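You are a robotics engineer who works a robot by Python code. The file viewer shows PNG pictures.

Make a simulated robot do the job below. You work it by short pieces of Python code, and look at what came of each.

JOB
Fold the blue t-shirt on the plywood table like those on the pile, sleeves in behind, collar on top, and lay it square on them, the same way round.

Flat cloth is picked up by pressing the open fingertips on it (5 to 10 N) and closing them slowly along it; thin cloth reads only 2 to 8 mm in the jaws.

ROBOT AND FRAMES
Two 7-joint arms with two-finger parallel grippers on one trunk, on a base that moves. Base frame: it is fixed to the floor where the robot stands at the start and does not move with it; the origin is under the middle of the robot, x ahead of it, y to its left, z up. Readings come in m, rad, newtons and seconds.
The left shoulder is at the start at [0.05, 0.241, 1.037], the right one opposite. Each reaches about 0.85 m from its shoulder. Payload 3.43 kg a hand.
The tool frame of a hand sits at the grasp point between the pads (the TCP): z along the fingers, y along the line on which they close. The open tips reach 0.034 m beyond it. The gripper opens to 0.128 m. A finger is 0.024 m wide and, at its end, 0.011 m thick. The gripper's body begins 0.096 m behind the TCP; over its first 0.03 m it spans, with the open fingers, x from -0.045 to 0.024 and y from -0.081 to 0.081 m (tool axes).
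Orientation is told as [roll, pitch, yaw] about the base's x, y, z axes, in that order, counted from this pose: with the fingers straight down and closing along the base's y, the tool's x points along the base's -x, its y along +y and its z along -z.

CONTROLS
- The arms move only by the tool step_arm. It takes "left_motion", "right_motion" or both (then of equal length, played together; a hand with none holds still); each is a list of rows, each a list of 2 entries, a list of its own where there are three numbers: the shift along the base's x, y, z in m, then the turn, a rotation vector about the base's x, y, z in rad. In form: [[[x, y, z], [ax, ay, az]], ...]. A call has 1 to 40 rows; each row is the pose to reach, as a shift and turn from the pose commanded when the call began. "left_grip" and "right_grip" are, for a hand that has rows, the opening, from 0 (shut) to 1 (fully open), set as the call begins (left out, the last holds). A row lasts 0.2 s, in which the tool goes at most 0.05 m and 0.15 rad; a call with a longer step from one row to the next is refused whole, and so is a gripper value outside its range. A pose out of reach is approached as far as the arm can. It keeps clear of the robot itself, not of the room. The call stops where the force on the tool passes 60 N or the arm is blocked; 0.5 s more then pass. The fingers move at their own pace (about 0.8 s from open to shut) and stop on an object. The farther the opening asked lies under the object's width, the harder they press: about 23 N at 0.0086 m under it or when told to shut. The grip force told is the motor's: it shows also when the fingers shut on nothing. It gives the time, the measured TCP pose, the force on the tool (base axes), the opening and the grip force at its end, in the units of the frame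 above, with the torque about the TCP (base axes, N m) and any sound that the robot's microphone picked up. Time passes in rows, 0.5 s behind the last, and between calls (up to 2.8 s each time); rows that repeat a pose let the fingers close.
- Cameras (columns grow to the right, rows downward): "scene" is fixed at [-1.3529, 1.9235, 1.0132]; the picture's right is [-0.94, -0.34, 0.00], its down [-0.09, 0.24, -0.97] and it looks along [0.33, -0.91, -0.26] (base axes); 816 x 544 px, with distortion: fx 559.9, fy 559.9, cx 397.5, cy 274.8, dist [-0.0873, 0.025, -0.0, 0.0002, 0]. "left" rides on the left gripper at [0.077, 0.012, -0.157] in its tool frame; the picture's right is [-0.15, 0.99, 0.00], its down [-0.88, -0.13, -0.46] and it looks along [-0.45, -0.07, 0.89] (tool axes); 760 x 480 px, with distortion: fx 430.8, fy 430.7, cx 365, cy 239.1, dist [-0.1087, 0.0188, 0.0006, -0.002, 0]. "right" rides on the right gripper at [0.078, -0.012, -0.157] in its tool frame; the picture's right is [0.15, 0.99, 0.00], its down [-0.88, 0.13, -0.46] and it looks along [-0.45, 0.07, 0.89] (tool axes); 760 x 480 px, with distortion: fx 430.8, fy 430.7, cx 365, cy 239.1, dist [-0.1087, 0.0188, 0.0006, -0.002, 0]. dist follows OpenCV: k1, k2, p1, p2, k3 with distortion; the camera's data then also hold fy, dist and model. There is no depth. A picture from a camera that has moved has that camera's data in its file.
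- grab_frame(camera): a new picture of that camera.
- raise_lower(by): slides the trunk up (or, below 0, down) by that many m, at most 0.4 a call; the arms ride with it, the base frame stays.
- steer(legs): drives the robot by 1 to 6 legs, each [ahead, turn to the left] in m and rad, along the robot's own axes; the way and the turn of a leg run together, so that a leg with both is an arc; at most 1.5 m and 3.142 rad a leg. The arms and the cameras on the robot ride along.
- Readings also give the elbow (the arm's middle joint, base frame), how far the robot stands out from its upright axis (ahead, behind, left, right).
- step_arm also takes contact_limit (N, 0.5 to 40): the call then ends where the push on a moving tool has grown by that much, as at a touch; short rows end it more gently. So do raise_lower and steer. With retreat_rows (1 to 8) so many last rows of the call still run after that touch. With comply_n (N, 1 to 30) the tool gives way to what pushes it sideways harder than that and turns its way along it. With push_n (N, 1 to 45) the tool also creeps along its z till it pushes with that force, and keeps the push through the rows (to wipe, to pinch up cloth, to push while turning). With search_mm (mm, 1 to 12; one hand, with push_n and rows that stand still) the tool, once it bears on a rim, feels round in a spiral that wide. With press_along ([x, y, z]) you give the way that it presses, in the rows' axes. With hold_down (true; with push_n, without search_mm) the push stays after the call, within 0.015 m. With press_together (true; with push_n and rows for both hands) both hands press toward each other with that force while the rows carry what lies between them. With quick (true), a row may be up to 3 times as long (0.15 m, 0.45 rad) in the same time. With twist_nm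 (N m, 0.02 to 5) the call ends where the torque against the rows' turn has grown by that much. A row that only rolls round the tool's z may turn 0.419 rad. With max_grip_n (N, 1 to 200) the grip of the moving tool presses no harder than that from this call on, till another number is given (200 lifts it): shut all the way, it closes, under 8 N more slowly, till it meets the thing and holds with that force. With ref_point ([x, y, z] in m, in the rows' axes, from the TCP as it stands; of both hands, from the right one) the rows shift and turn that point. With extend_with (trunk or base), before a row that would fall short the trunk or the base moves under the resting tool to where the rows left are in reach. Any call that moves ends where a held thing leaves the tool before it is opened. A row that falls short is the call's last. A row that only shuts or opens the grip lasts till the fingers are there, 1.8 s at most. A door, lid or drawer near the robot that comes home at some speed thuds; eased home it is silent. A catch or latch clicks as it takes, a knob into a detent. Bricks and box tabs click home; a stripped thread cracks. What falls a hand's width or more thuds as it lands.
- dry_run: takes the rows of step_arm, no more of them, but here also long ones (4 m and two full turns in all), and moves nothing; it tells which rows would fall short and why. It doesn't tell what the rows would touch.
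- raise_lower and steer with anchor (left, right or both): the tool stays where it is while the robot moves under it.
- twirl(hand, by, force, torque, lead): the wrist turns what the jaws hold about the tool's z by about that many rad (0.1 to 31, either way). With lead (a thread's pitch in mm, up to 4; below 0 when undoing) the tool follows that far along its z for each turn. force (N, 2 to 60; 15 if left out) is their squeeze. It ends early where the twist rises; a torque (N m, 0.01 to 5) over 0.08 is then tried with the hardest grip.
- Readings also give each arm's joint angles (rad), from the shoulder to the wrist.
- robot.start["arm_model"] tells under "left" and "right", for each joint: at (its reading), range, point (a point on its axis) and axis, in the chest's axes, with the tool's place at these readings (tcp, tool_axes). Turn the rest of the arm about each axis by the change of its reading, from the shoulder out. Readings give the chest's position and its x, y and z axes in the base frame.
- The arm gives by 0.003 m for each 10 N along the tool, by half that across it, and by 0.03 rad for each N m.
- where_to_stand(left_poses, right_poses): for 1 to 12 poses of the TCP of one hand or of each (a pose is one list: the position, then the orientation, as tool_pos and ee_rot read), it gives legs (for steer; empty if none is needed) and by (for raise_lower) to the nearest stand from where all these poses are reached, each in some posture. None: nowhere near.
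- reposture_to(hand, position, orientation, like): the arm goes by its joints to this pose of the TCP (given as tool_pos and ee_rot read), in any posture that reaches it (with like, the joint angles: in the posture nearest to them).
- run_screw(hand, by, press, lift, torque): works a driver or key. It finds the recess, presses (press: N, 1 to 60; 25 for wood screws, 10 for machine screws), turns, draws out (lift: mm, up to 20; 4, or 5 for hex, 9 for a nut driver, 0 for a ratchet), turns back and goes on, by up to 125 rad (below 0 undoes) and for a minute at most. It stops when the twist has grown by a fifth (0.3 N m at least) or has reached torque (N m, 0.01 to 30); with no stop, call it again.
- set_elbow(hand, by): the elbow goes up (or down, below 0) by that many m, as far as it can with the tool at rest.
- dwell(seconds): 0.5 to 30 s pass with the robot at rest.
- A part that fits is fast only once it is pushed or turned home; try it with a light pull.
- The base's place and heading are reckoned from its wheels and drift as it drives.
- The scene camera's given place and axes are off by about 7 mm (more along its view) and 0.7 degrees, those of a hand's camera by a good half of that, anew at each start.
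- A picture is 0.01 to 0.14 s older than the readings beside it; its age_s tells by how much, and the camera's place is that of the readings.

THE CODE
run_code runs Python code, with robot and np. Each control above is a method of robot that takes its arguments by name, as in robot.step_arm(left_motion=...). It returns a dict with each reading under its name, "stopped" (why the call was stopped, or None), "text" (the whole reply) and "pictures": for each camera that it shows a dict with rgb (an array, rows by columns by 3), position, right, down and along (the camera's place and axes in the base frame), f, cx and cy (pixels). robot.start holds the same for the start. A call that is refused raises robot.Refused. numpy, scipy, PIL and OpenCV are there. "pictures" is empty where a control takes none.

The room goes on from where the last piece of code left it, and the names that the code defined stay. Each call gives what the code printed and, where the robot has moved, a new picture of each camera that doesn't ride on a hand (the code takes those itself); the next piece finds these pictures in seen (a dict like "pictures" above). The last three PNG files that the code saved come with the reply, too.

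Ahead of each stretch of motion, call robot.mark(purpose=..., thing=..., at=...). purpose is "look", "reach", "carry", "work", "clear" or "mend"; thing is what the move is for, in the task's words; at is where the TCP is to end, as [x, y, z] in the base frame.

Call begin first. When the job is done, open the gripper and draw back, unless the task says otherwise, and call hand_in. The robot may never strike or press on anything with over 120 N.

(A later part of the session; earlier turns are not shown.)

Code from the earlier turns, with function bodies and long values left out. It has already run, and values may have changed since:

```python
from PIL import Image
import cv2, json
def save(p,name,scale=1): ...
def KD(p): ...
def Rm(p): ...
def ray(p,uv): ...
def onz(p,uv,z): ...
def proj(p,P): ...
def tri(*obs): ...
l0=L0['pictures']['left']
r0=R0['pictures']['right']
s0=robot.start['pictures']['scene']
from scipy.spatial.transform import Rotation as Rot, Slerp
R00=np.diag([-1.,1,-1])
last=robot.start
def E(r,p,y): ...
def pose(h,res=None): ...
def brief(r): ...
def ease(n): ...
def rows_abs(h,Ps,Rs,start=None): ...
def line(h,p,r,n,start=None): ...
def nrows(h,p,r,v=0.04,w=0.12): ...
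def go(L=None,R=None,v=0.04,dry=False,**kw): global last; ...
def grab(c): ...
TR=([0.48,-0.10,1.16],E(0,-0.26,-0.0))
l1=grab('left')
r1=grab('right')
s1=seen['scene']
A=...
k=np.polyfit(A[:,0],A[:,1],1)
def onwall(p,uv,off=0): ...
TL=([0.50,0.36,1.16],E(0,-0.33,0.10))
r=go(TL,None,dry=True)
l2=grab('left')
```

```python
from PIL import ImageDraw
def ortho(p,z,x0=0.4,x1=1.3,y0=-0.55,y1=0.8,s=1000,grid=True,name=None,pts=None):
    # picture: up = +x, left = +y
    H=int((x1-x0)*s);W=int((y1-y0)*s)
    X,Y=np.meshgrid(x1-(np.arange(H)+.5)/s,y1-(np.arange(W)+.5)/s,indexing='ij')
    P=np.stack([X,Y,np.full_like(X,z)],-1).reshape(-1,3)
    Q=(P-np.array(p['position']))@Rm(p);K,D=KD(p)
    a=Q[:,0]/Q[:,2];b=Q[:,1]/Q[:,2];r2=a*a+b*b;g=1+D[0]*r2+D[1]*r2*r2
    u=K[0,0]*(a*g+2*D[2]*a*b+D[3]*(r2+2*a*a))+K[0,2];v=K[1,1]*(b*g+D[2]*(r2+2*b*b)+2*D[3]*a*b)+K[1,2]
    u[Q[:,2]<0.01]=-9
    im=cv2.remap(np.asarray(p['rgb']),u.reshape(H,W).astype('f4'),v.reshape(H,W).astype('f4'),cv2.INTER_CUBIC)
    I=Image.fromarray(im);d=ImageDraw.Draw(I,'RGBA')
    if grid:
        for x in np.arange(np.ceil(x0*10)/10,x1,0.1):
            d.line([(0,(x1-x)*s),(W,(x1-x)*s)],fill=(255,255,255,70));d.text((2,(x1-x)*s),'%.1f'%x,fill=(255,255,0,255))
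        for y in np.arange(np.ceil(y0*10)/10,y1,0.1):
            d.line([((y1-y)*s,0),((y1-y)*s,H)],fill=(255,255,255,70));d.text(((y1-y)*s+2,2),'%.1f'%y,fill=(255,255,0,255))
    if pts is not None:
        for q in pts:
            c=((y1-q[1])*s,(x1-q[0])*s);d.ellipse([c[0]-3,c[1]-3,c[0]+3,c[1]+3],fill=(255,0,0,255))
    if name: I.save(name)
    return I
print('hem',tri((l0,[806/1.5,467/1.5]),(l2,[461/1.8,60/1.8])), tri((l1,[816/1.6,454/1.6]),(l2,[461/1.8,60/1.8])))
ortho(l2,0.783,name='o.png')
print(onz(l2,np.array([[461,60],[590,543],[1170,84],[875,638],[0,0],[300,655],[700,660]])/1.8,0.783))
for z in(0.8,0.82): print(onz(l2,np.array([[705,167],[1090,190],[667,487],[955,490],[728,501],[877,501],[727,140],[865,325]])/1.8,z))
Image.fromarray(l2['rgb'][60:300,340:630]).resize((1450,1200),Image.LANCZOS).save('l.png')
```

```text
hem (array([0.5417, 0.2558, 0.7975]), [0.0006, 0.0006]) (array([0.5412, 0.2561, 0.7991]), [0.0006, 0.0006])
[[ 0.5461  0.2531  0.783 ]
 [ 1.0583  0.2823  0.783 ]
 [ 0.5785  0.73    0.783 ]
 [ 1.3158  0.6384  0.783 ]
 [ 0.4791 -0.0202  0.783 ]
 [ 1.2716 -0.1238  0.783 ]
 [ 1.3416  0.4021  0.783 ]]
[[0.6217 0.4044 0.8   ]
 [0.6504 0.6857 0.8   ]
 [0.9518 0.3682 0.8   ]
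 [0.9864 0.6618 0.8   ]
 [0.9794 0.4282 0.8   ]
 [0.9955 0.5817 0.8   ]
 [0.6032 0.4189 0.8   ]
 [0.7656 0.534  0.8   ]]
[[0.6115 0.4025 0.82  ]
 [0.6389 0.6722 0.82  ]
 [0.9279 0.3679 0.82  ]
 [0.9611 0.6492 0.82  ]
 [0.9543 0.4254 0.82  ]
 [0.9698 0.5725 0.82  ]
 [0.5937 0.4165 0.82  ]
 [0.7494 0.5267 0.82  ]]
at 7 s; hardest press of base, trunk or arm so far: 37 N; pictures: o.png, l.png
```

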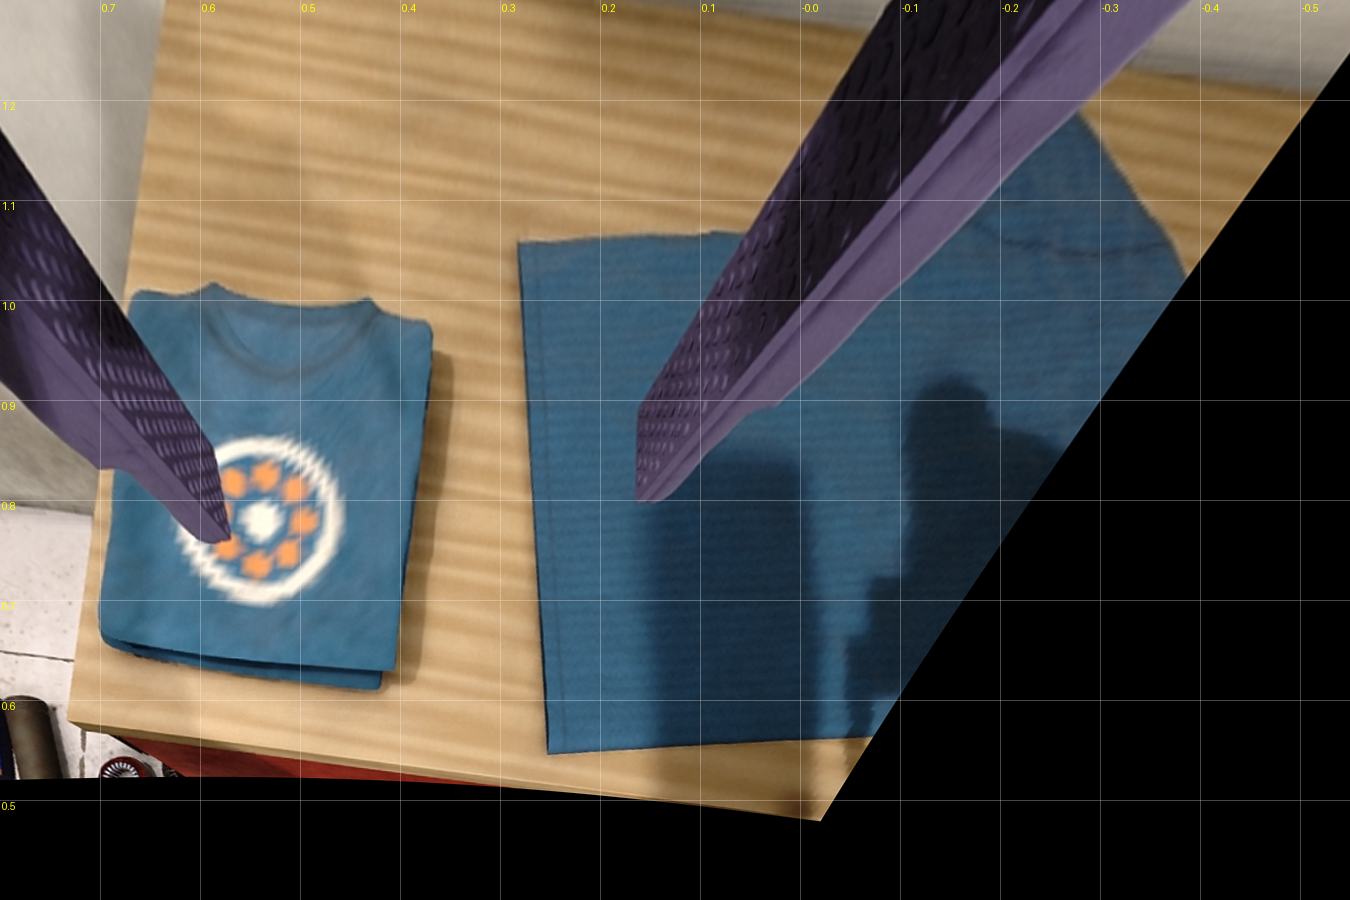

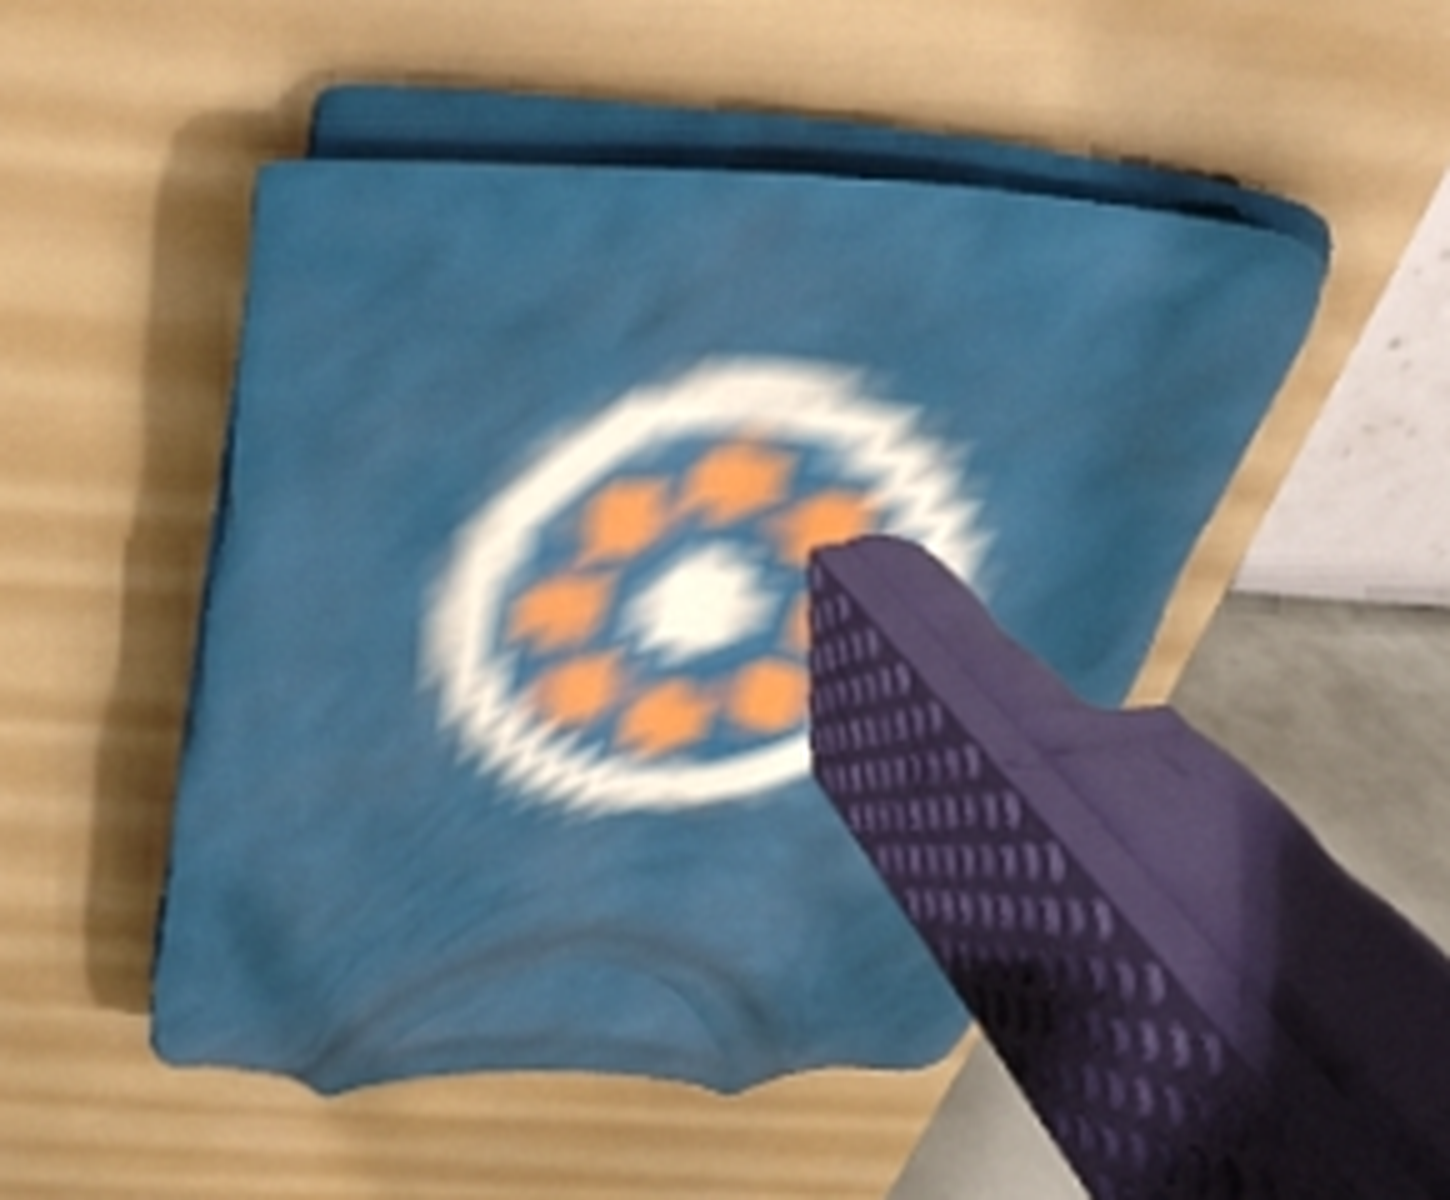

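```python
import os; print(os.cpu_count())
AM=robot.start['arm_model']
def fk(h,q):
    m=AM[h];R=np.eye(3);t=np.zeros(3);pts=[];axs=[]
    for i in range(7):
        p=R@np.array(m['point'][i])+t;a=R@np.array(m['axis'][i]);a/=np.linalg.norm(a)
        pts.append(p);axs.append(a)
        Ri=Rot.from_rotvec(a*(q[i]-m['at'][i])).as_matrix()
        R=Ri@R;t=Ri@(t-p)+p
    return R@np.array(m['tcp'])+t,R@np.array(m['tool_axes']).T,np.array(pts),np.array(axs)
for h in('left','right'):
    q=last[h+'_joint angles'];print(h,q)
    p,R,pts,_=fk(h,q);c=np.array(last['chest position']);print(p+c,Rot.from_matrix(R@R00).as_euler('xyz'),pts[3]+c,pts[5]+c)
    print(fk(h,[0,0,0,0.035,0,0,0])[2],fk(h,[0,0,0,0.035,0,0,0])[0])
def ony(p,uv,y):
    o,d=ray(p,uv); return o+d*((y-o[1])/d[:,1])[:,None]
s2=seen['scene']
Image.fromarray(s2['rgb'][0:420,100:380]).resize((980,1470),Image.LANCZOS).save('s.png')
print('floor things',onz(l0,np.array([[745,135],[850,160],[790,0],[870,125],[970,190],[890,245],[830,290],[985,280]])/1.5,0.05))
print('shelf',[ (onwall(s2,[[178,56],[176,52],[150,80]],o)) for o in (0,0.02)])
```

```text
2
left [2.459, 0.808, -1.815, 1.227, -1.292, 1.869, -2.641]
[0.4995 0.3605 1.1603] [-0.0024 -0.3282  0.0978] [0.1978 0.4517 1.2113] [0.4237 0.3536 1.3836]
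[[ 0.05    0.1767  0.    ]
 [ 0.05    0.2411  0.    ]
 [ 0.0501  0.2412 -0.093 ]
 [ 0.0701  0.2411 -0.31  ]
 [ 0.0535  0.2411 -0.4066]
 [ 0.0606  0.2411 -0.6105]
 [ 0.0626  0.241  -0.6654]] [ 0.0689  0.241  -0.8463]
right [1.953, 0.604, -1.096, 2.012, -0.941, 2.009, -1.511]
[ 0.2938 -0.1357  1.0464] [-0.0013 -0.0069 -0.0005] [ 0.2928 -0.4027  1.1447] [ 0.2922 -0.1354  1.2824]
[[ 0.05   -0.1768  0.    ]
 [ 0.05   -0.2412  0.    ]
 [ 0.05   -0.2412 -0.093 ]
 [ 0.07   -0.2412 -0.31  ]
 [ 0.0533 -0.2412 -0.4066]
 [ 0.0605 -0.2413 -0.6105]
 [ 0.0624 -0.2412 -0.6654]] [ 0.0687 -0.2413 -0.8463]
floor things [[0.417  0.415  0.05  ]
 [0.4832 0.6043 0.05  ]
 [0.2092 0.4974 0.05  ]
 [0.4258 0.6387 0.05  ]
 [0.5646 0.8406 0.05  ]
 [0.6535 0.6907 0.05  ]
 [0.7303 0.5762 0.05  ]
 [0.7515 0.8973 0.05  ]]
shelf [array([[ 0.7821, -0.5836,  1.3787],
       [ 0.795 , -0.5855,  1.3999],
       [ 1.0198, -0.6187,  1.2689]]), array([[ 0.7626, -0.5608,  1.3754],
       [ 0.7754, -0.5627,  1.3964],
       [ 0.9981, -0.5955,  1.2665]])]
at 7 s; hardest press of base, trunk or arm so far: 37 N; pictures: s.png
```

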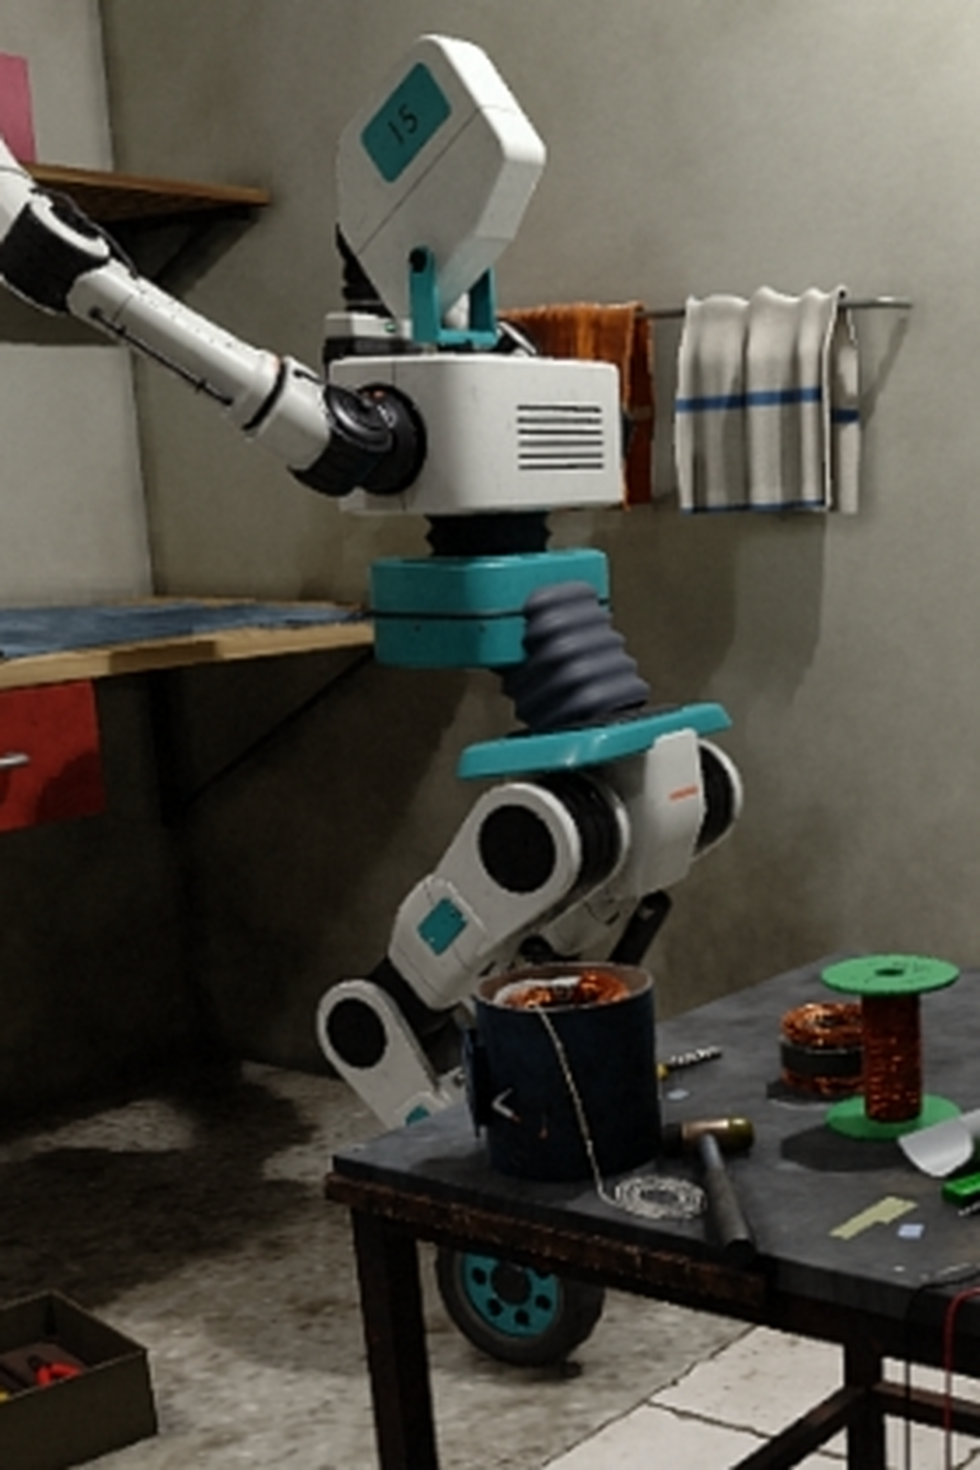

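```python
f=lambda a,b:[100+a/3.5,b/3.5]
print('wheel bottom',onz(s2,[f(528,1365)],0),'wheel ctr',onz(s2,[f(515,1280)],0.1))
for y in (0.15,0.2,0.25): print(y,'wheel',ony(s2,[f(515,1280)],y),'knee front',ony(s2,[f(318,1025)],y),'hip',ony(s2,[f(518,843)],y),'plate front',ony(s2,[f(458,765)],y),'thigh',ony(s2,[f(390,930)],y))
for y in (0.08,0.12,0.15): print(y,'waist front top/bot',ony(s2,[f(372,562),f(374,660),f(465,610),f(328,430),f(330,510)],y))
print('shoulder proj',proj(s2,[[0.05,0.241,1.037]]),f(355,435))
print('knees',tri((l0,[305/1.5,58/1.5]),(r0,[515/1.5,42/1.5])),tri((l0,[612/1.5,10/1.5]),(r0,[830/1.5,88/1.5])))
print('toolbox',tri((l0,[745/1.5,134/1.5]),(r0,[824/1.5,217/1.5])),tri((l0,[760/1.5,140/1.5]),(r0,[845/1.5,232/1.5])),tri((l0,[851/1.5,160/1.5]),(r0,[908/1.5,272/1.5])))
print('toolbox near',onz(r0,np.array([[824,217],[897,110]])/1.5,0.0),onz(r0,np.array([[845,232],[920,113],[990,160],[908,272]])/1.5,0.11))
Image.fromarray(r0['rgb'][0:260,300:760]).resize((1380,780),Image.LANCZOS).save('r.png')
Image.fromarray(l0['rgb'][0:260,300:760]).resize((1380,780),Image.LANCZOS).save('l.png')
```

```text
wheel bottom [[-0.1273  0.2357  0.    ]] wheel ctr [[-0.1146  0.2292  0.1   ]]
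0.15 wheel [[-0.0567  0.15    0.0573]] knee front [[0.1956 0.15   0.3442]] hip [[-0.1055  0.15    0.5839]] plate front [[-0.0337  0.15    0.6664]] thigh [[0.0777 0.15   0.4701]]
0.2 wheel [[-0.0932  0.2     0.0842]] knee front [[0.152  0.2    0.3631]] hip [[-0.1407  0.2     0.596 ]] plate front [[-0.0709  0.2     0.6762]] thigh [[0.0374 0.2    0.4855]]
0.25 wheel [[-0.1298  0.25    0.1112]] knee front [[0.1083 0.25   0.3819]] hip [[-0.1759  0.25    0.6081]] plate front [[-0.1081  0.25    0.686 ]] thigh [[-0.003   0.25    0.5008]]
0.08 waist front top/bot [[ 0.117   0.08    0.8803]
 [ 0.1248  0.08    0.7691]
 [-0.0059  0.08    0.8288]
 [ 0.1645  0.08    1.0269]
 [ 0.1704  0.08    0.9382]]
0.12 waist front top/bot [[ 0.0851  0.12    0.8832]
 [ 0.0928  0.12    0.7744]
 [-0.0351  0.12    0.8328]
 [ 0.1316  0.12    1.0266]
 [ 0.1374  0.12    0.9398]]
0.15 waist front top/bot [[ 0.0611  0.15    0.8853]
 [ 0.0687  0.15    0.7784]
 [-0.057   0.15    0.8358]
 [ 0.1069  0.15    1.0264]
 [ 0.1126  0.15    0.9411]]
shoulder proj [[189.4701 119.7312]] [201.42857142857144, 124.28571428571429]
knees (array([ 0.1975, -0.1874,  0.3846]), [0.006, 0.006]) (array([0.1945, 0.1725, 0.4263]), [0.0033, 0.0033])
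toolbox (array([ 0.4316,  0.4446, -0.0576]), [0.0026, 0.0026]) (array([0.4279, 0.4395, 0.0555]), [0.0, 0.0]) (array([0.4949, 0.627 , 0.0028]), [0.0004, 0.0004])
toolbox near [[0.4181 0.417  0.    ]
 [0.203  0.4909 0.    ]] [[0.4166 0.4111 0.11  ]
 [0.1988 0.4728 0.11  ]
 [0.2475 0.6297 0.11  ]
 [0.468  0.5566 0.11  ]]
at 7 s; hardest press of base, trunk or arm so far: 37 N; pictures: r.png, l.png
```

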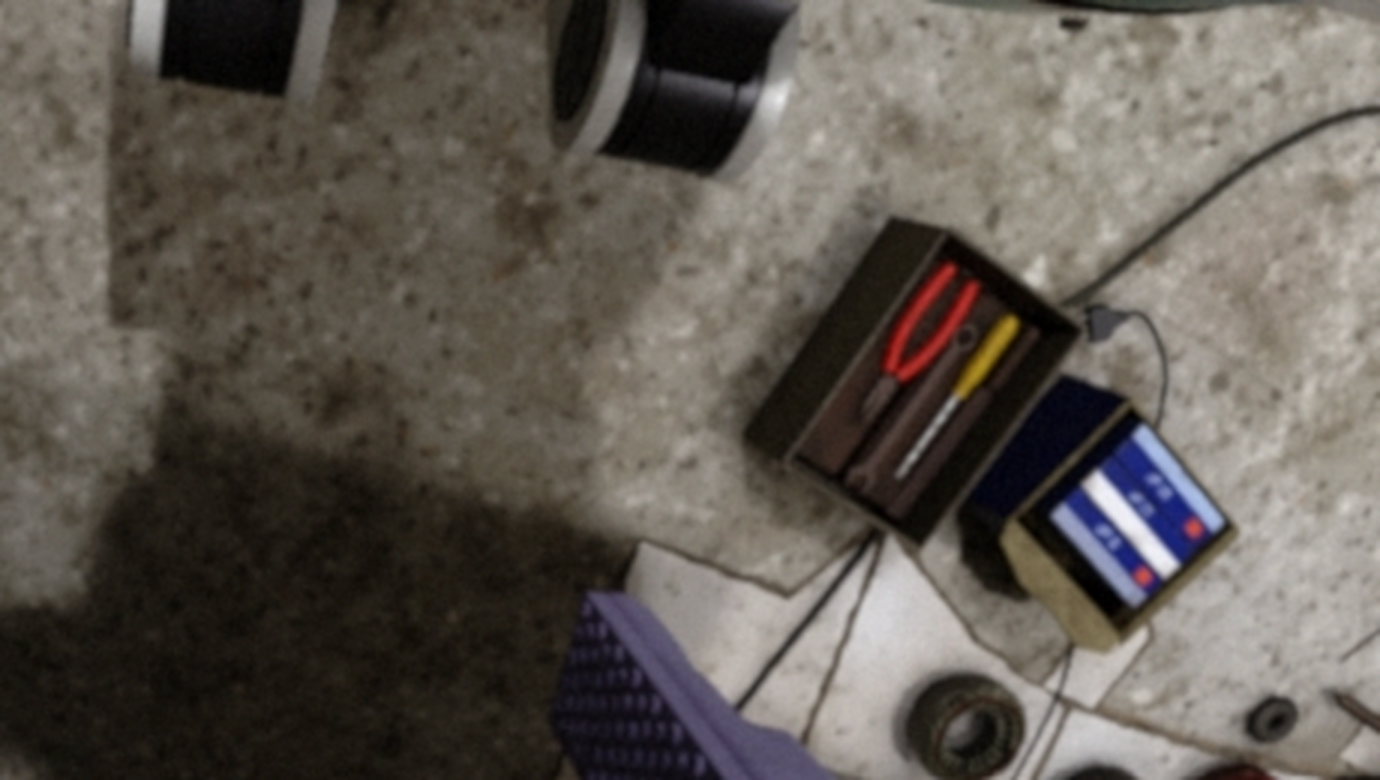

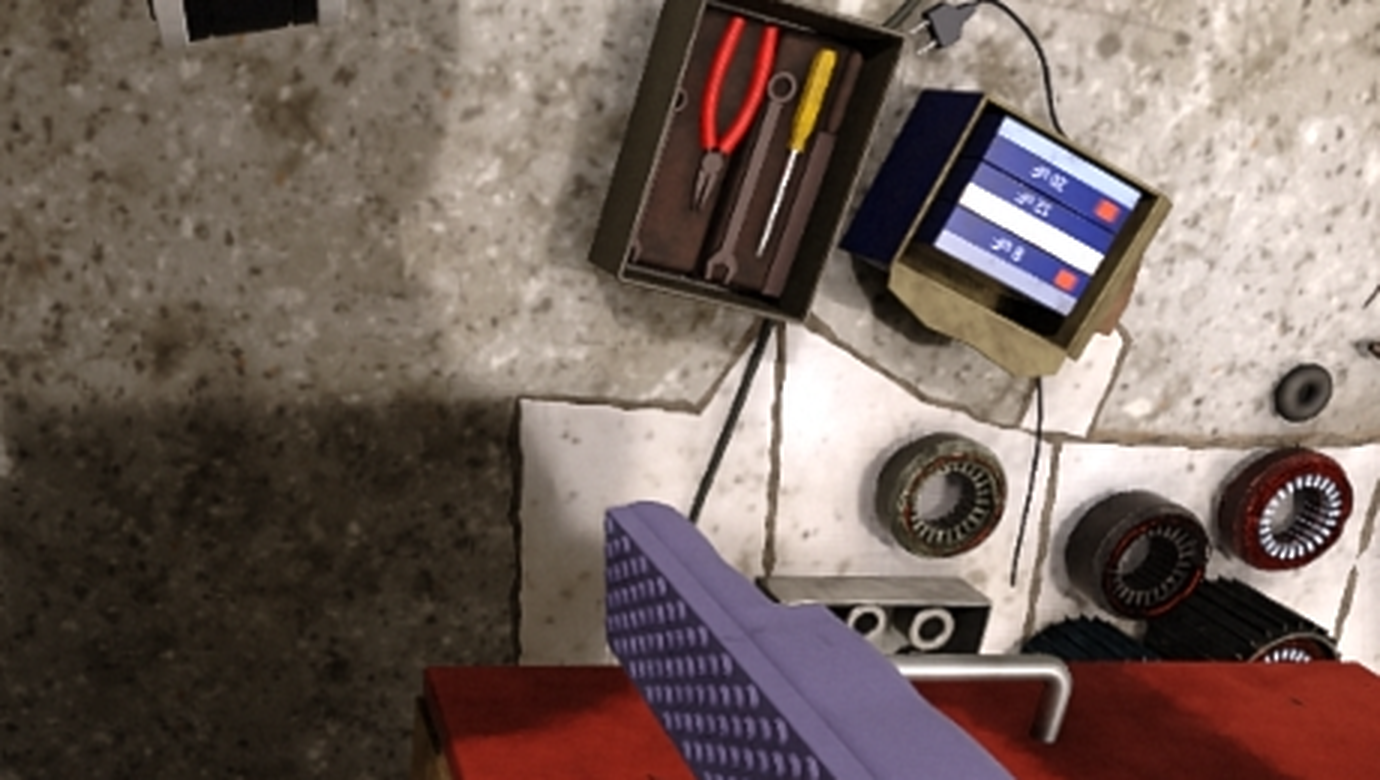

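```python
RNG=np.array(AM['left']['range'])
def fkf(h,q):
    m=AM[h];R=np.eye(3);t=np.zeros(3);pts=np.zeros((7,3));axs=np.zeros((7,3))
    for i in range(7):
        p=R@PT[h][i]+t;a=R@AX[h][i];pts[i]=p;axs[i]=a
        th=q[i]-m['at'][i];Kx=np.array([[0,-a[2],a[1]],[a[2],0,-a[0]],[-a[1],a[0],0]])
        Ri=np.eye(3)+np.sin(th)*Kx+(1-np.cos(th))*Kx@Kx
        R=Ri@R;t=Ri@(t-p)+p
    return R@np.array(m['tcp'])+t,R@np.array(m['tool_axes']).T,pts,axs
PT={h:np.array(AM[h]['point']) for h in AM};AX={h:np.array(AM[h]['axis'])/np.linalg.norm(AM[h]['axis'],axis=1,keepdims=True) for h in AM}
def ikstep(h,q,p,R,it=15,qn=None,kn=0):
    q=np.array(q,float)
    for k in range(it):
        pp,RR,pts,axs=fkf(h,q)
        e=np.r_[p-pp,Rot.from_matrix(R@RR.T).as_rotvec()*0.3]
        J=np.vstack([np.cross(axs,pp-pts).T,axs.T*0.3])
        free=np.ones(7,bool)
        for _ in range(3):
            Jf=J*free;Ji=Jf.T@np.linalg.inv(Jf@Jf.T+1e-5*np.eye(6));dq=Ji@e
            if qn is not None and k==0: dq+=(np.diag(free*1.)-Ji@Jf)@(kn*(qn-q))
            bad=((q+dq>RNG[:,1])&(q>RNG[:,1]-1e-6))|((q+dq<RNG[:,0])&(q<RNG[:,0]+1e-6))
            if not (bad&free).any():break
            free&=~bad
        dq*=min(1,0.3/(np.abs(dq).max()+1e-9))
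        q=np.clip(q+dq,RNG[:,0],RNG[:,1])
        if np.linalg.norm(e)<2e-4 and k>0:break
    pp,RR,pts,axs=fkf(h,q)
    return q,np.linalg.norm(np.r_[p-pp,Rot.from_matrix(R@RR.T).as_rotvec()*0.3]),pts
c=np.array([0,0,1.037])
for kn in(0,0.005,0.02):
  q=np.array(AM['left']['at'])
  st=pose('left',robot.start)
  for tgt in [([0.3169,0.1181,1.0558],E(-0.007,-0.028,-0.002)),TL]:
    Ps,Rs=line('left',*tgt,15,start=st);st=(np.array(tgt[0]),tgt[1])
    for p,r in zip(Ps,Rs): q,e,pts=ikstep('left',q,p-c,r.as_matrix()@R00,qn=RNG.mean(1),kn=kn)
    print(kn,q,e,pts[3]+c)
print(last['left_joint angles'],last['left_elbow'])
```

```text
0 [ 2.3268  0.6145 -1.5489  1.9152 -0.8497  1.7577 -1.7625] 9.995170798916634e-10 [0.2424 0.4035 1.219 ]
0 [ 2.3474  0.8174 -1.6219  1.2282 -1.399   1.9457 -2.6181] 1.8270145335177024e-10 [0.2123 0.4536 1.1951]
0.005 [ 2.2678  0.6117 -1.4794  1.9152 -0.8764  1.7956 -1.7295] 1.5267191032916422e-09 [0.2522 0.4028 1.2087]
0.005 [ 2.2893  0.8175 -1.5217  1.2282 -1.4535  1.9863 -2.6117] 1.792350951703143e-10 [0.2199 0.4536 1.1869]
0.02 [ 2.1232  0.5904 -1.3082  1.9152 -0.9388  1.894  -1.6497] 4.566255400709385e-09 [0.2756 0.3976 1.1822]
0.02 [ 2.2723  0.8168 -1.4924  1.2282 -1.4695  1.9982 -2.6103] 1.807850862492929e-10 [0.2222 0.4534 1.1845]
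[2.459, 0.808, -1.815, 1.227, -1.292, 1.869, -2.641] [0.198, 0.452, 1.211]
at 7 s; hardest press of base, trunk or arm so far: 37 N; pictures: none, as the robot has not moved
```

```python
ZT=0.796
print('near sleeve', onz(r1,np.array([[326,373],[520,491],[497,539]])/1.6,ZT), onz(l1,np.array([[80,424],[816,454]])/1.6,ZT), onz(l2,np.array([[461,60],[590,543]])/1.8,ZT))
from scipy.optimize import minimize
def toch(base,p,r):
    # base=(x,y,heading,chest z)
    Rb=Rot.from_euler('z',base[2]).as_matrix()
    return Rb.T@(np.array(p)-[base[0],base[1],base[3]]),Rb.T@r.as_matrix()@R00
def tow(base,P):
    return np.array(P)@Rot.from_euler('z',base[2]).as_matrix().T+[base[0],base[1],base[3]]
def wall_clear(P,rad):
    d=(P[1]-(-0.468-0.1477*P[0]))/1.011
    dw=d-rad
    dx=max(0,P[0]-0.42);dz=max(0,P[2]-1.21,0.92-P[2])
    dt=np.sqrt(max(d-0.10,0)**2+dx**2+dz**2)-rad
    return min(dw,dt)
def shelf_clear(P,rad):
    u=0.989*P[0]-0.146*P[1]
    return np.hypot(max(0,0.83-u),max(0,1.35-P[2]))-rad
def table_clear(P,rad):
    u=0.99*P[0]-0.137*P[1]
    return np.hypot(max(0,0.455-u),max(0,P[2]-0.80))-rad
def spheres(h,q,base):
    p,R,pts,_=fkf(h,q);S=[]
    for k in(0,.33,.66):S.append((pts[1]+(pts[3]-pts[1])*k,0.06))
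    S.append((pts[3],0.07))
    for k in(.3,.6,1):S.append((pts[3]+(pts[5]-pts[3])*k,0.048))
    for l,rad in(((0,0,-0.17),0.045),((-0.01,0.05,-0.12),0.038),((-0.01,-0.05,-0.12),0.038),((0.077,0,-0.165),0.03),((0,0,-0.06),0.025)):
        S.append((p+R@np.array(l),rad))
    return tow(base,[s[0] for s in S]),np.array([s[1] for s in S])
def room(h,q,base):
    P,r=spheres(h,q,base)
    return min(wall_clear(a,b) for a,b in zip(P,r)),min(shelf_clear(a,b) for a,b in zip(P,r)),min(table_clear(a,b) for a,b in zip(P,r))
def family(h,base,p,r,n=40,seed=0):
    rng=np.random.default_rng(seed);pc,Rc=toch(base,p,r);out=[]
    for i in range(n):
        q0=np.array([rng.uniform(-0.5,2),rng.uniform(0,1.4),rng.uniform(-1.5,0.8),1.7,rng.uniform(-1.5,1),rng.uniform(0.8,1.8),rng.uniform(-2,1)])
        q,e,pts=ikstep(h,q0,pc,Rc,it=40)
        if e<1e-3: out.append(q)
    return out
def margin(q): return np.minimum(q-RNG[:,0],RNG[:,1]-q).min()
for base in[(0.2,0.06,0,1.22),(0.17,0.06,0,1.22),(0.2,0.08,-0.1,1.22),(0.2,0.0,0,1.22)]:
  for tilt in(0,0.2):
    F=[q for q in family('right',base,[0.48,-0.26,0.83],E(0,-tilt,0.05)) if margin(q)>0.12]
    F.sort(key=lambda q:-room('right',q,base)[0])
    print(base,tilt,len(F))
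    for q in F[:2]: print('   ',q.round(2),np.round(room('right',q,base),3),tow(base,fkf('right',q)[2][3]))
```

```text
near sleeve [[ 0.4436 -0.2898  0.796 ]
 [ 0.5201 -0.1507  0.796 ]
 [ 0.5679 -0.1633  0.796 ]] [[ 0.4393 -0.284   0.796 ]
 [ 0.5441  0.2568  0.796 ]] [[0.5417 0.2559 0.796 ]
 [1.0406 0.2843 0.796 ]]
(0.2, 0.06, 0, 1.22) 0 19
    [ 1.09  1.39 -1.69  2.29 -2.05  1.2  -2.19] [-0.07   0.378  0.065] [ 0.3155 -0.4826  1.1834]
    [ 0.1   1.28 -0.6   2.29 -2.12  1.42 -2.32] [-0.07   0.378  0.065] [ 0.2768 -0.4745  1.1215]
(0.2, 0.06, 0, 1.22) 0.2 0
(0.17, 0.06, 0, 1.22) 0 20
    [ 1.11  1.33 -1.66  2.2  -1.99  1.22 -2.24] [-0.07   0.378  0.065] [ 0.3039 -0.4771  1.1767]
    [ 0.18  1.17 -0.59  2.2  -2.11  1.51 -2.39] [-0.07   0.378  0.065] [ 0.2598 -0.4627  1.0948]
(0.17, 0.06, 0, 1.22) 0.2 19
    [-1.03  2.04  0.22  2.33  0.8  -0.75  1.41] [-0.023  0.35   0.064] [ 0.3532 -0.4559  1.277 ]
    [-0.31  0.65  0.05  2.33 -2.54  1.71 -2.79] [-0.049  0.416  0.064] [ 0.1645 -0.3695  0.9793]
(0.2, 0.08, -0.1, 1.22) 0 19
    [ 1.13  1.29 -1.67  2.2  -2.    1.23 -2.3 ] [-0.07   0.378  0.065] [ 0.2888 -0.4656  1.1736]
    [ 0.36  1.21 -0.8   2.2  -2.09  1.46 -2.42] [-0.07   0.378  0.065] [ 0.2541 -0.4537  1.1091]
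(0.2, 0.08, -0.1, 1.22) 0.2 20
    [-0.98  2.41  0.02  2.33  0.54 -0.5   1.83] [0.038 0.3   0.064] [ 0.4079 -0.3901  1.3323]
    [-0.99  2.26  0.1   2.33  0.69 -0.59  1.58] [0.011 0.326 0.064] [ 0.3789 -0.419   1.3121]
(0.2, 0.0, 0, 1.22) 0 20
    [ 0.2   1.03 -0.68  2.33 -2.25  1.65 -2.21] [-0.07   0.378  0.065] [ 0.2992 -0.5     1.0554]
    [ 0.18  1.02 -0.66  2.33 -2.26  1.66 -2.22] [-0.07   0.378  0.065] [ 0.2973 -0.4984  1.0523]
(0.2, 0.0, 0, 1.22) 0.2 0
at 7 s; hardest press of base, trunk or arm so far: 37 N; pictures: none, as the robot has not moved
```

```python
def wrap(a): return (a+np.pi)%(2*np.pi)-np.pi
def mir(h,p,R):
    if h=='left': return p,R
    M=np.diag([1,-1,1.]); return M@p,M@R@M
def rx(a):c,s=np.cos(a),np.sin(a);return np.array([[1,0,0],[0,c,-s],[0,s,c]])
def ry(a):c,s=np.cos(a),np.sin(a);return np.array([[c,0,s],[0,1,0],[-s,0,c]])
def rz(a):c,s=np.cos(a),np.sin(a);return np.array([[c,-s,0],[s,c,0],[0,0,1]])
p_,R_,pts_,ax_=fkf('left',np.zeros(7));print(ax_.round(2),pts_.round(3),R_.round(2),p_)
p_,R_,pts_,ax_=fkf('right',np.zeros(7));print(ax_.round(2),R_.round(2))
```

```text
[[ 0. -1.  0.]
 [ 1.  0.  0.]
 [-0.  0.  1.]
 [-0. -1.  0.]
 [-0. -0.  1.]
 [-0. -1. -0.]
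 [-0. -0.  1.]] [[ 0.05   0.177  0.   ]
 [ 0.05   0.241  0.   ]
 [ 0.05   0.241 -0.093]
 [ 0.07   0.241 -0.31 ]
 [ 0.05   0.241 -0.406]
 [ 0.05   0.241 -0.61 ]
 [ 0.05   0.241 -0.665]] [[-1.  0.  0.]
 [ 0.  1.  0.]
 [-0.  0. -1.]] [ 0.0502  0.241  -0.846 ]
[[ 0. -1.  0.]
 [-1.  0. -0.]
 [ 0.  0. -1.]
 [-0. -1. -0.]
 [ 0.  0. -1.]
 [-0. -1. -0.]
 [ 0.  0. -1.]] [[-1.  0.  0.]
 [ 0.  1.  0.]
 [-0.  0. -1.]]
at 7 s; hardest press of base, trunk or arm so far: 37 N; pictures: none, as the robot has not moved
```

```python
SH=np.array([0.05,0.2411,0]);UA=np.array([0.02,0,-0.31]);FA=np.array([-0.02,0,-0.30]);HL=0.236
from scipy.optimize import brentq
def ikall(h,base,p,r,nsw=72):
    pc,Rc=mir(h,*toch(base,p,r));W=pc-HL*Rc[:,2]-SH;D=np.linalg.norm(W)
    g=lambda q4:np.linalg.norm(UA+ry(-q4)@FA)-D
    if g(0.135)<0 or g(2.513)>0: return []
    q4=brentq(g,0.135,2.513);w0=UA+ry(-q4)@FA
    Ra=Rot.align_vectors([W],[w0])[0].as_matrix();out=[]
    for s in np.linspace(-np.pi,np.pi,nsw,endpoint=False):
        Rs=Rot.from_rotvec(W/D*s).as_matrix()@Ra
        a,b,c=Rot.from_matrix(Rs).as_euler('YXZ')
        Rw=(Rs@ry(-q4)).T@Rc@R00
        d,e,f=Rot.from_matrix(Rw).as_euler('ZYZ')
        for q123 in([wrap(-a),b,c],[wrap(-a+np.pi),wrap(np.pi-b),wrap(c+np.pi)]):
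            for q567 in([d,-e,f],[wrap(d+np.pi),e,wrap(f+np.pi)]):
                q=np.array(q123+[q4]+q567)
                if margin(q)>0: out.append(q)
    return out
import warnings;warnings.filterwarnings('ignore')
def best(h,base,p,r,mm=0.15,br=None,key=None,k=1):
    F=[q for q in ikall(h,base,p,r) if margin(q)>mm and q[1]<1.5 and (br is None or q[5]*br>0)]
    F.sort(key=key or (lambda q:-min(room(h,q,base)[0],0.1)-0.05*min(margin(q),0.5)))
    return F[:k]
def show(h,base,q): print('   ',q.round(2),'m %.2f'%margin(q),np.round(room(h,q,base),3),'elb',tow(base,fkf(h,q)[2][3]).round(3))
for base in[(0.2,0.06,0,1.22),(0.15,0.06,0,1.22),(0.2,0.08,-0.1,1.22),(0.2,0.12,0,1.22),(0.2,0.12,0,1.16),(0.15,0.0,0,1.22)]:
  for tilt in(0,0.2):
    print(base,tilt)
    for br in(1,-1):
      for q in best('right',base,[0.48,-0.26,0.83],E(0,-tilt,0.05),br=br): show('right',base,q)
```

```text
(0.2, 0.06, 0, 1.22) 0
    [ 1.64  1.34 -2.28  2.29 -2.02  1.09 -2.13] m 0.22 [-0.067  0.378  0.065] elb [ 0.336 -0.48   1.213]
    [ 1.64  1.34 -2.28  2.29  1.12 -1.09  1.01] m 0.22 [-0.067  0.378  0.065] elb [ 0.336 -0.48   1.213]
(0.2, 0.06, 0, 1.22) 0.2
(0.15, 0.06, 0, 1.22) 0
    [ 1.73  1.19 -2.33  2.14 -1.88  1.03 -2.19] m 0.23 [-0.054  0.378  0.065] elb [ 0.328 -0.464  1.226]
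    [ 1.73  1.19 -2.33  2.14  1.26 -1.03  0.96] m 0.23 [-0.054  0.378  0.065] elb [ 0.328 -0.464  1.226]
(0.15, 0.06, 0, 1.22) 0.2
    [-0.22  0.65  0.01  2.27 -2.54  1.73 -2.79] m 0.21 [-0.047  0.416  0.064] elb [ 0.166 -0.368  0.975]
    [-0.2   0.41  0.12  2.27  0.46 -1.85  0.14] m 0.16 [0.012 0.416 0.064] elb [ 0.162 -0.308  0.939]
(0.2, 0.08, -0.1, 1.22) 0
    [ 1.72  1.21 -2.34  2.2  -1.93  1.04 -2.22] m 0.22 [-0.056  0.378  0.065] elb [ 0.321 -0.46   1.224]
    [ 1.72  1.21 -2.34  2.2   1.21 -1.04  0.92] m 0.22 [-0.056  0.378  0.065] elb [ 0.321 -0.46   1.224]
(0.2, 0.08, -0.1, 1.22) 0.2
    [-0.29  0.72 -0.01  2.33 -2.49  1.67 -2.81] m 0.19 [-0.043  0.416  0.064] elb [ 0.159 -0.363  0.99 ]
    [-0.26  0.4   0.13  2.33  0.47 -1.84  0.05] m 0.16 [0.036 0.416 0.064] elb [ 0.159 -0.283  0.941]
(0.2, 0.12, 0, 1.22) 0
    [-0.36  0.86  0.16  2.21 -2.27  1.75 -2.81] m 0.20 [-0.032  0.378  0.065] elb [ 0.199 -0.358  1.025]
    [-0.34  0.78  0.18  2.21  0.83 -1.81  0.28] m 0.20 [-0.017  0.378  0.065] elb [ 0.197 -0.342  1.008]
(0.2, 0.12, 0, 1.22) 0.2
    [ 1.71 -0.24  2.38  2.32  2.23  1.06  0.81] m 0.16 [0.095 0.222 0.064] elb [ 0.553 -0.06   1.249]
    [ 1.71 -0.24  2.38  2.32 -0.91 -1.06 -2.33] m 0.16 [0.095 0.222 0.064] elb [ 0.553 -0.06   1.249]
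(0.2, 0.12, 0, 1.16) 0
    [ 2.03 -0.25  2.39  2.3   1.66  0.77  1.19] m 0.15 [0.11  0.237 0.065] elb [ 0.528 -0.057  1.283]
    [ 2.03 -0.25  2.39  2.3  -1.48 -0.77 -1.95] m 0.15 [0.11  0.237 0.065] elb [ 0.528 -0.057  1.283]
(0.2, 0.12, 0, 1.16) 0.2
(0.15, 0.0, 0, 1.22) 0
    [ 1.76  0.96 -2.39  2.17 -1.89  0.97 -1.92] m 0.17 [-0.039  0.319  0.065] elb [ 0.389 -0.487  1.241]
    [ 1.76  0.96 -2.39  2.17  1.25 -0.97  1.22] m 0.17 [-0.039  0.319  0.065] elb [ 0.389 -0.487  1.241]
(0.15, 0.0, 0, 1.22) 0.2
    [ 1.66  1.07 -2.35  2.31 -2.28  1.   -1.72] m 0.20 [-0.059  0.349  0.064] elb [ 0.361 -0.507  1.221]
    [ 1.66  1.07 -2.35  2.31  0.86 -1.    1.42] m 0.20 [-0.059  0.349  0.064] elb [ 0.361 -0.507  1.221]
at 7 s; hardest press of base, trunk or arm so far: 37 N; pictures: none, as the robot has not moved
```

```python
res=[]
import itertools
for bx,by,hd,cz in itertools.product((0.05,0.12,0.2,0.26),(0.0,0.06,0.12),(-0.2,0,0.2),(0.96,1.04,1.12)):
    base=(bx,by,hd,cz)
    F=[q for q in ikall('right',base,[0.48,-0.26,0.83],E(0,0,0.05),nsw=36) if margin(q)>0.15 and q[1]<1.6 and q[5]>0]
    if not F: continue
    cl=[room('right',q,base)[0] for q in F];i=int(np.argmax(cl))
    tl=None
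    for t in(0,0.2,0.4,0.6):
        pc,Rc=toch(base,[0.87,-0.24,0.85],E(0,-t,0.05))
        if np.linalg.norm(pc-HL*Rc[:,2]-[0.05,-0.241,0])<0.595: tl=t;break
    res.append((cl[i],base,F[i],tl))
res.sort(key=lambda x:-x[0])
for c_,b,q,tl in res:
    if c_>0.0: print(b,'endtilt',tl,end='');show('right',b,q)
```

```text
(0.05, 0.12, 0.2, 0.96) endtilt None    [2.7  0.01 2.38 1.92 0.37 0.91 2.34] m 0.19 [0.11  0.378 0.065] elb [ 0.293 -0.096  1.234]
(0.12, 0.12, 0.2, 1.04) endtilt 0.4    [2.74 0.16 2.4  2.23 0.31 0.54 2.28] m 0.17 [0.11  0.367 0.065] elb [ 0.359 -0.141  1.314]
(0.05, 0.12, 0.2, 1.04) endtilt None    [2.52 0.07 2.41 1.98 0.56 0.71 2.19] m 0.16 [0.11  0.378 0.065] elb [ 0.342 -0.103  1.282]
(0.05, 0.06, 0.2, 1.04) endtilt None    [ 2.39 -0.24  2.36  2.07  0.92  0.85  2.05] m 0.17 [0.11  0.378 0.065] elb [ 0.348 -0.066  1.254]
(0.12, 0.12, 0.2, 0.96) endtilt 0.4    [ 2.73 -0.13  2.21  2.16  0.52  0.9   2.07] m 0.23 [0.11  0.378 0.065] elb [ 0.343 -0.056  1.239]
(0.05, 0.06, 0.2, 1.12) endtilt None    [ 2.17 -0.19  2.41  2.05  1.21  0.75  1.85] m 0.16 [0.11  0.365 0.065] elb [ 0.394 -0.069  1.281]
(0.05, 0.12, 0.2, 1.12) endtilt None    [2.2  0.02 2.37 1.97 1.06 0.69 1.82] m 0.20 [0.11  0.353 0.065] elb [ 0.405 -0.075  1.291]
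(0.12, 0.12, 0.2, 1.12) endtilt 0.4    [2.36 0.13 2.39 2.21 1.08 0.48 1.62] m 0.17 [0.11  0.301 0.065] elb [ 0.448 -0.115  1.327]
(0.12, 0.06, 0.2, 1.12) endtilt 0.4    [ 2.22 -0.21  2.4   2.31  1.4   0.7   1.55] m 0.17 [0.11  0.306 0.065] elb [ 0.454 -0.066  1.294]
(0.2, 0.12, 0, 1.12) endtilt 0.2    [ 2.23 -0.22  2.4   2.34  1.44  0.69  1.31] m 0.16 [0.11  0.26  0.065] elb [ 0.5   -0.068  1.296]
at 7 s; hardest press of base, trunk or arm so far: 37 N; pictures: none, as the robot has not moved
```

```python
def tips(h,res):
    p,r=pose(h,res);R=r.as_matrix()@R00;g=res[h+'_finger_gap']/2+0.0055
    return np.array([p+R@np.array([0,s*g,0.034]) for s in(1,-1)])
print(proj(s2,tips('left',last)),proj(s0,tips('left',robot.start)))
print('hem corner',proj(s2,[[0.542,0.256,0.797],[1.04,0.284,0.797]]))
Image.fromarray(s2['rgb'][0:130,30:200]).resize((1360,1040),Image.LANCZOS).save('s.png')
Image.fromarray(s2['rgb'][260:400,170:330]).resize((1280,1120),Image.LANCZOS).save('s2.png')
```

```text
[[52.2423 96.7047]
 [81.4253 97.8   ]] [[154.9239 128.31  ]
 [179.1537 127.7424]]
hem corner [[ 94.6329 183.5373]
 [  6.6107 181.6658]]
at 7 s; hardest press of base, trunk or arm so far: 37 N; pictures: s.png, s2.png
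```

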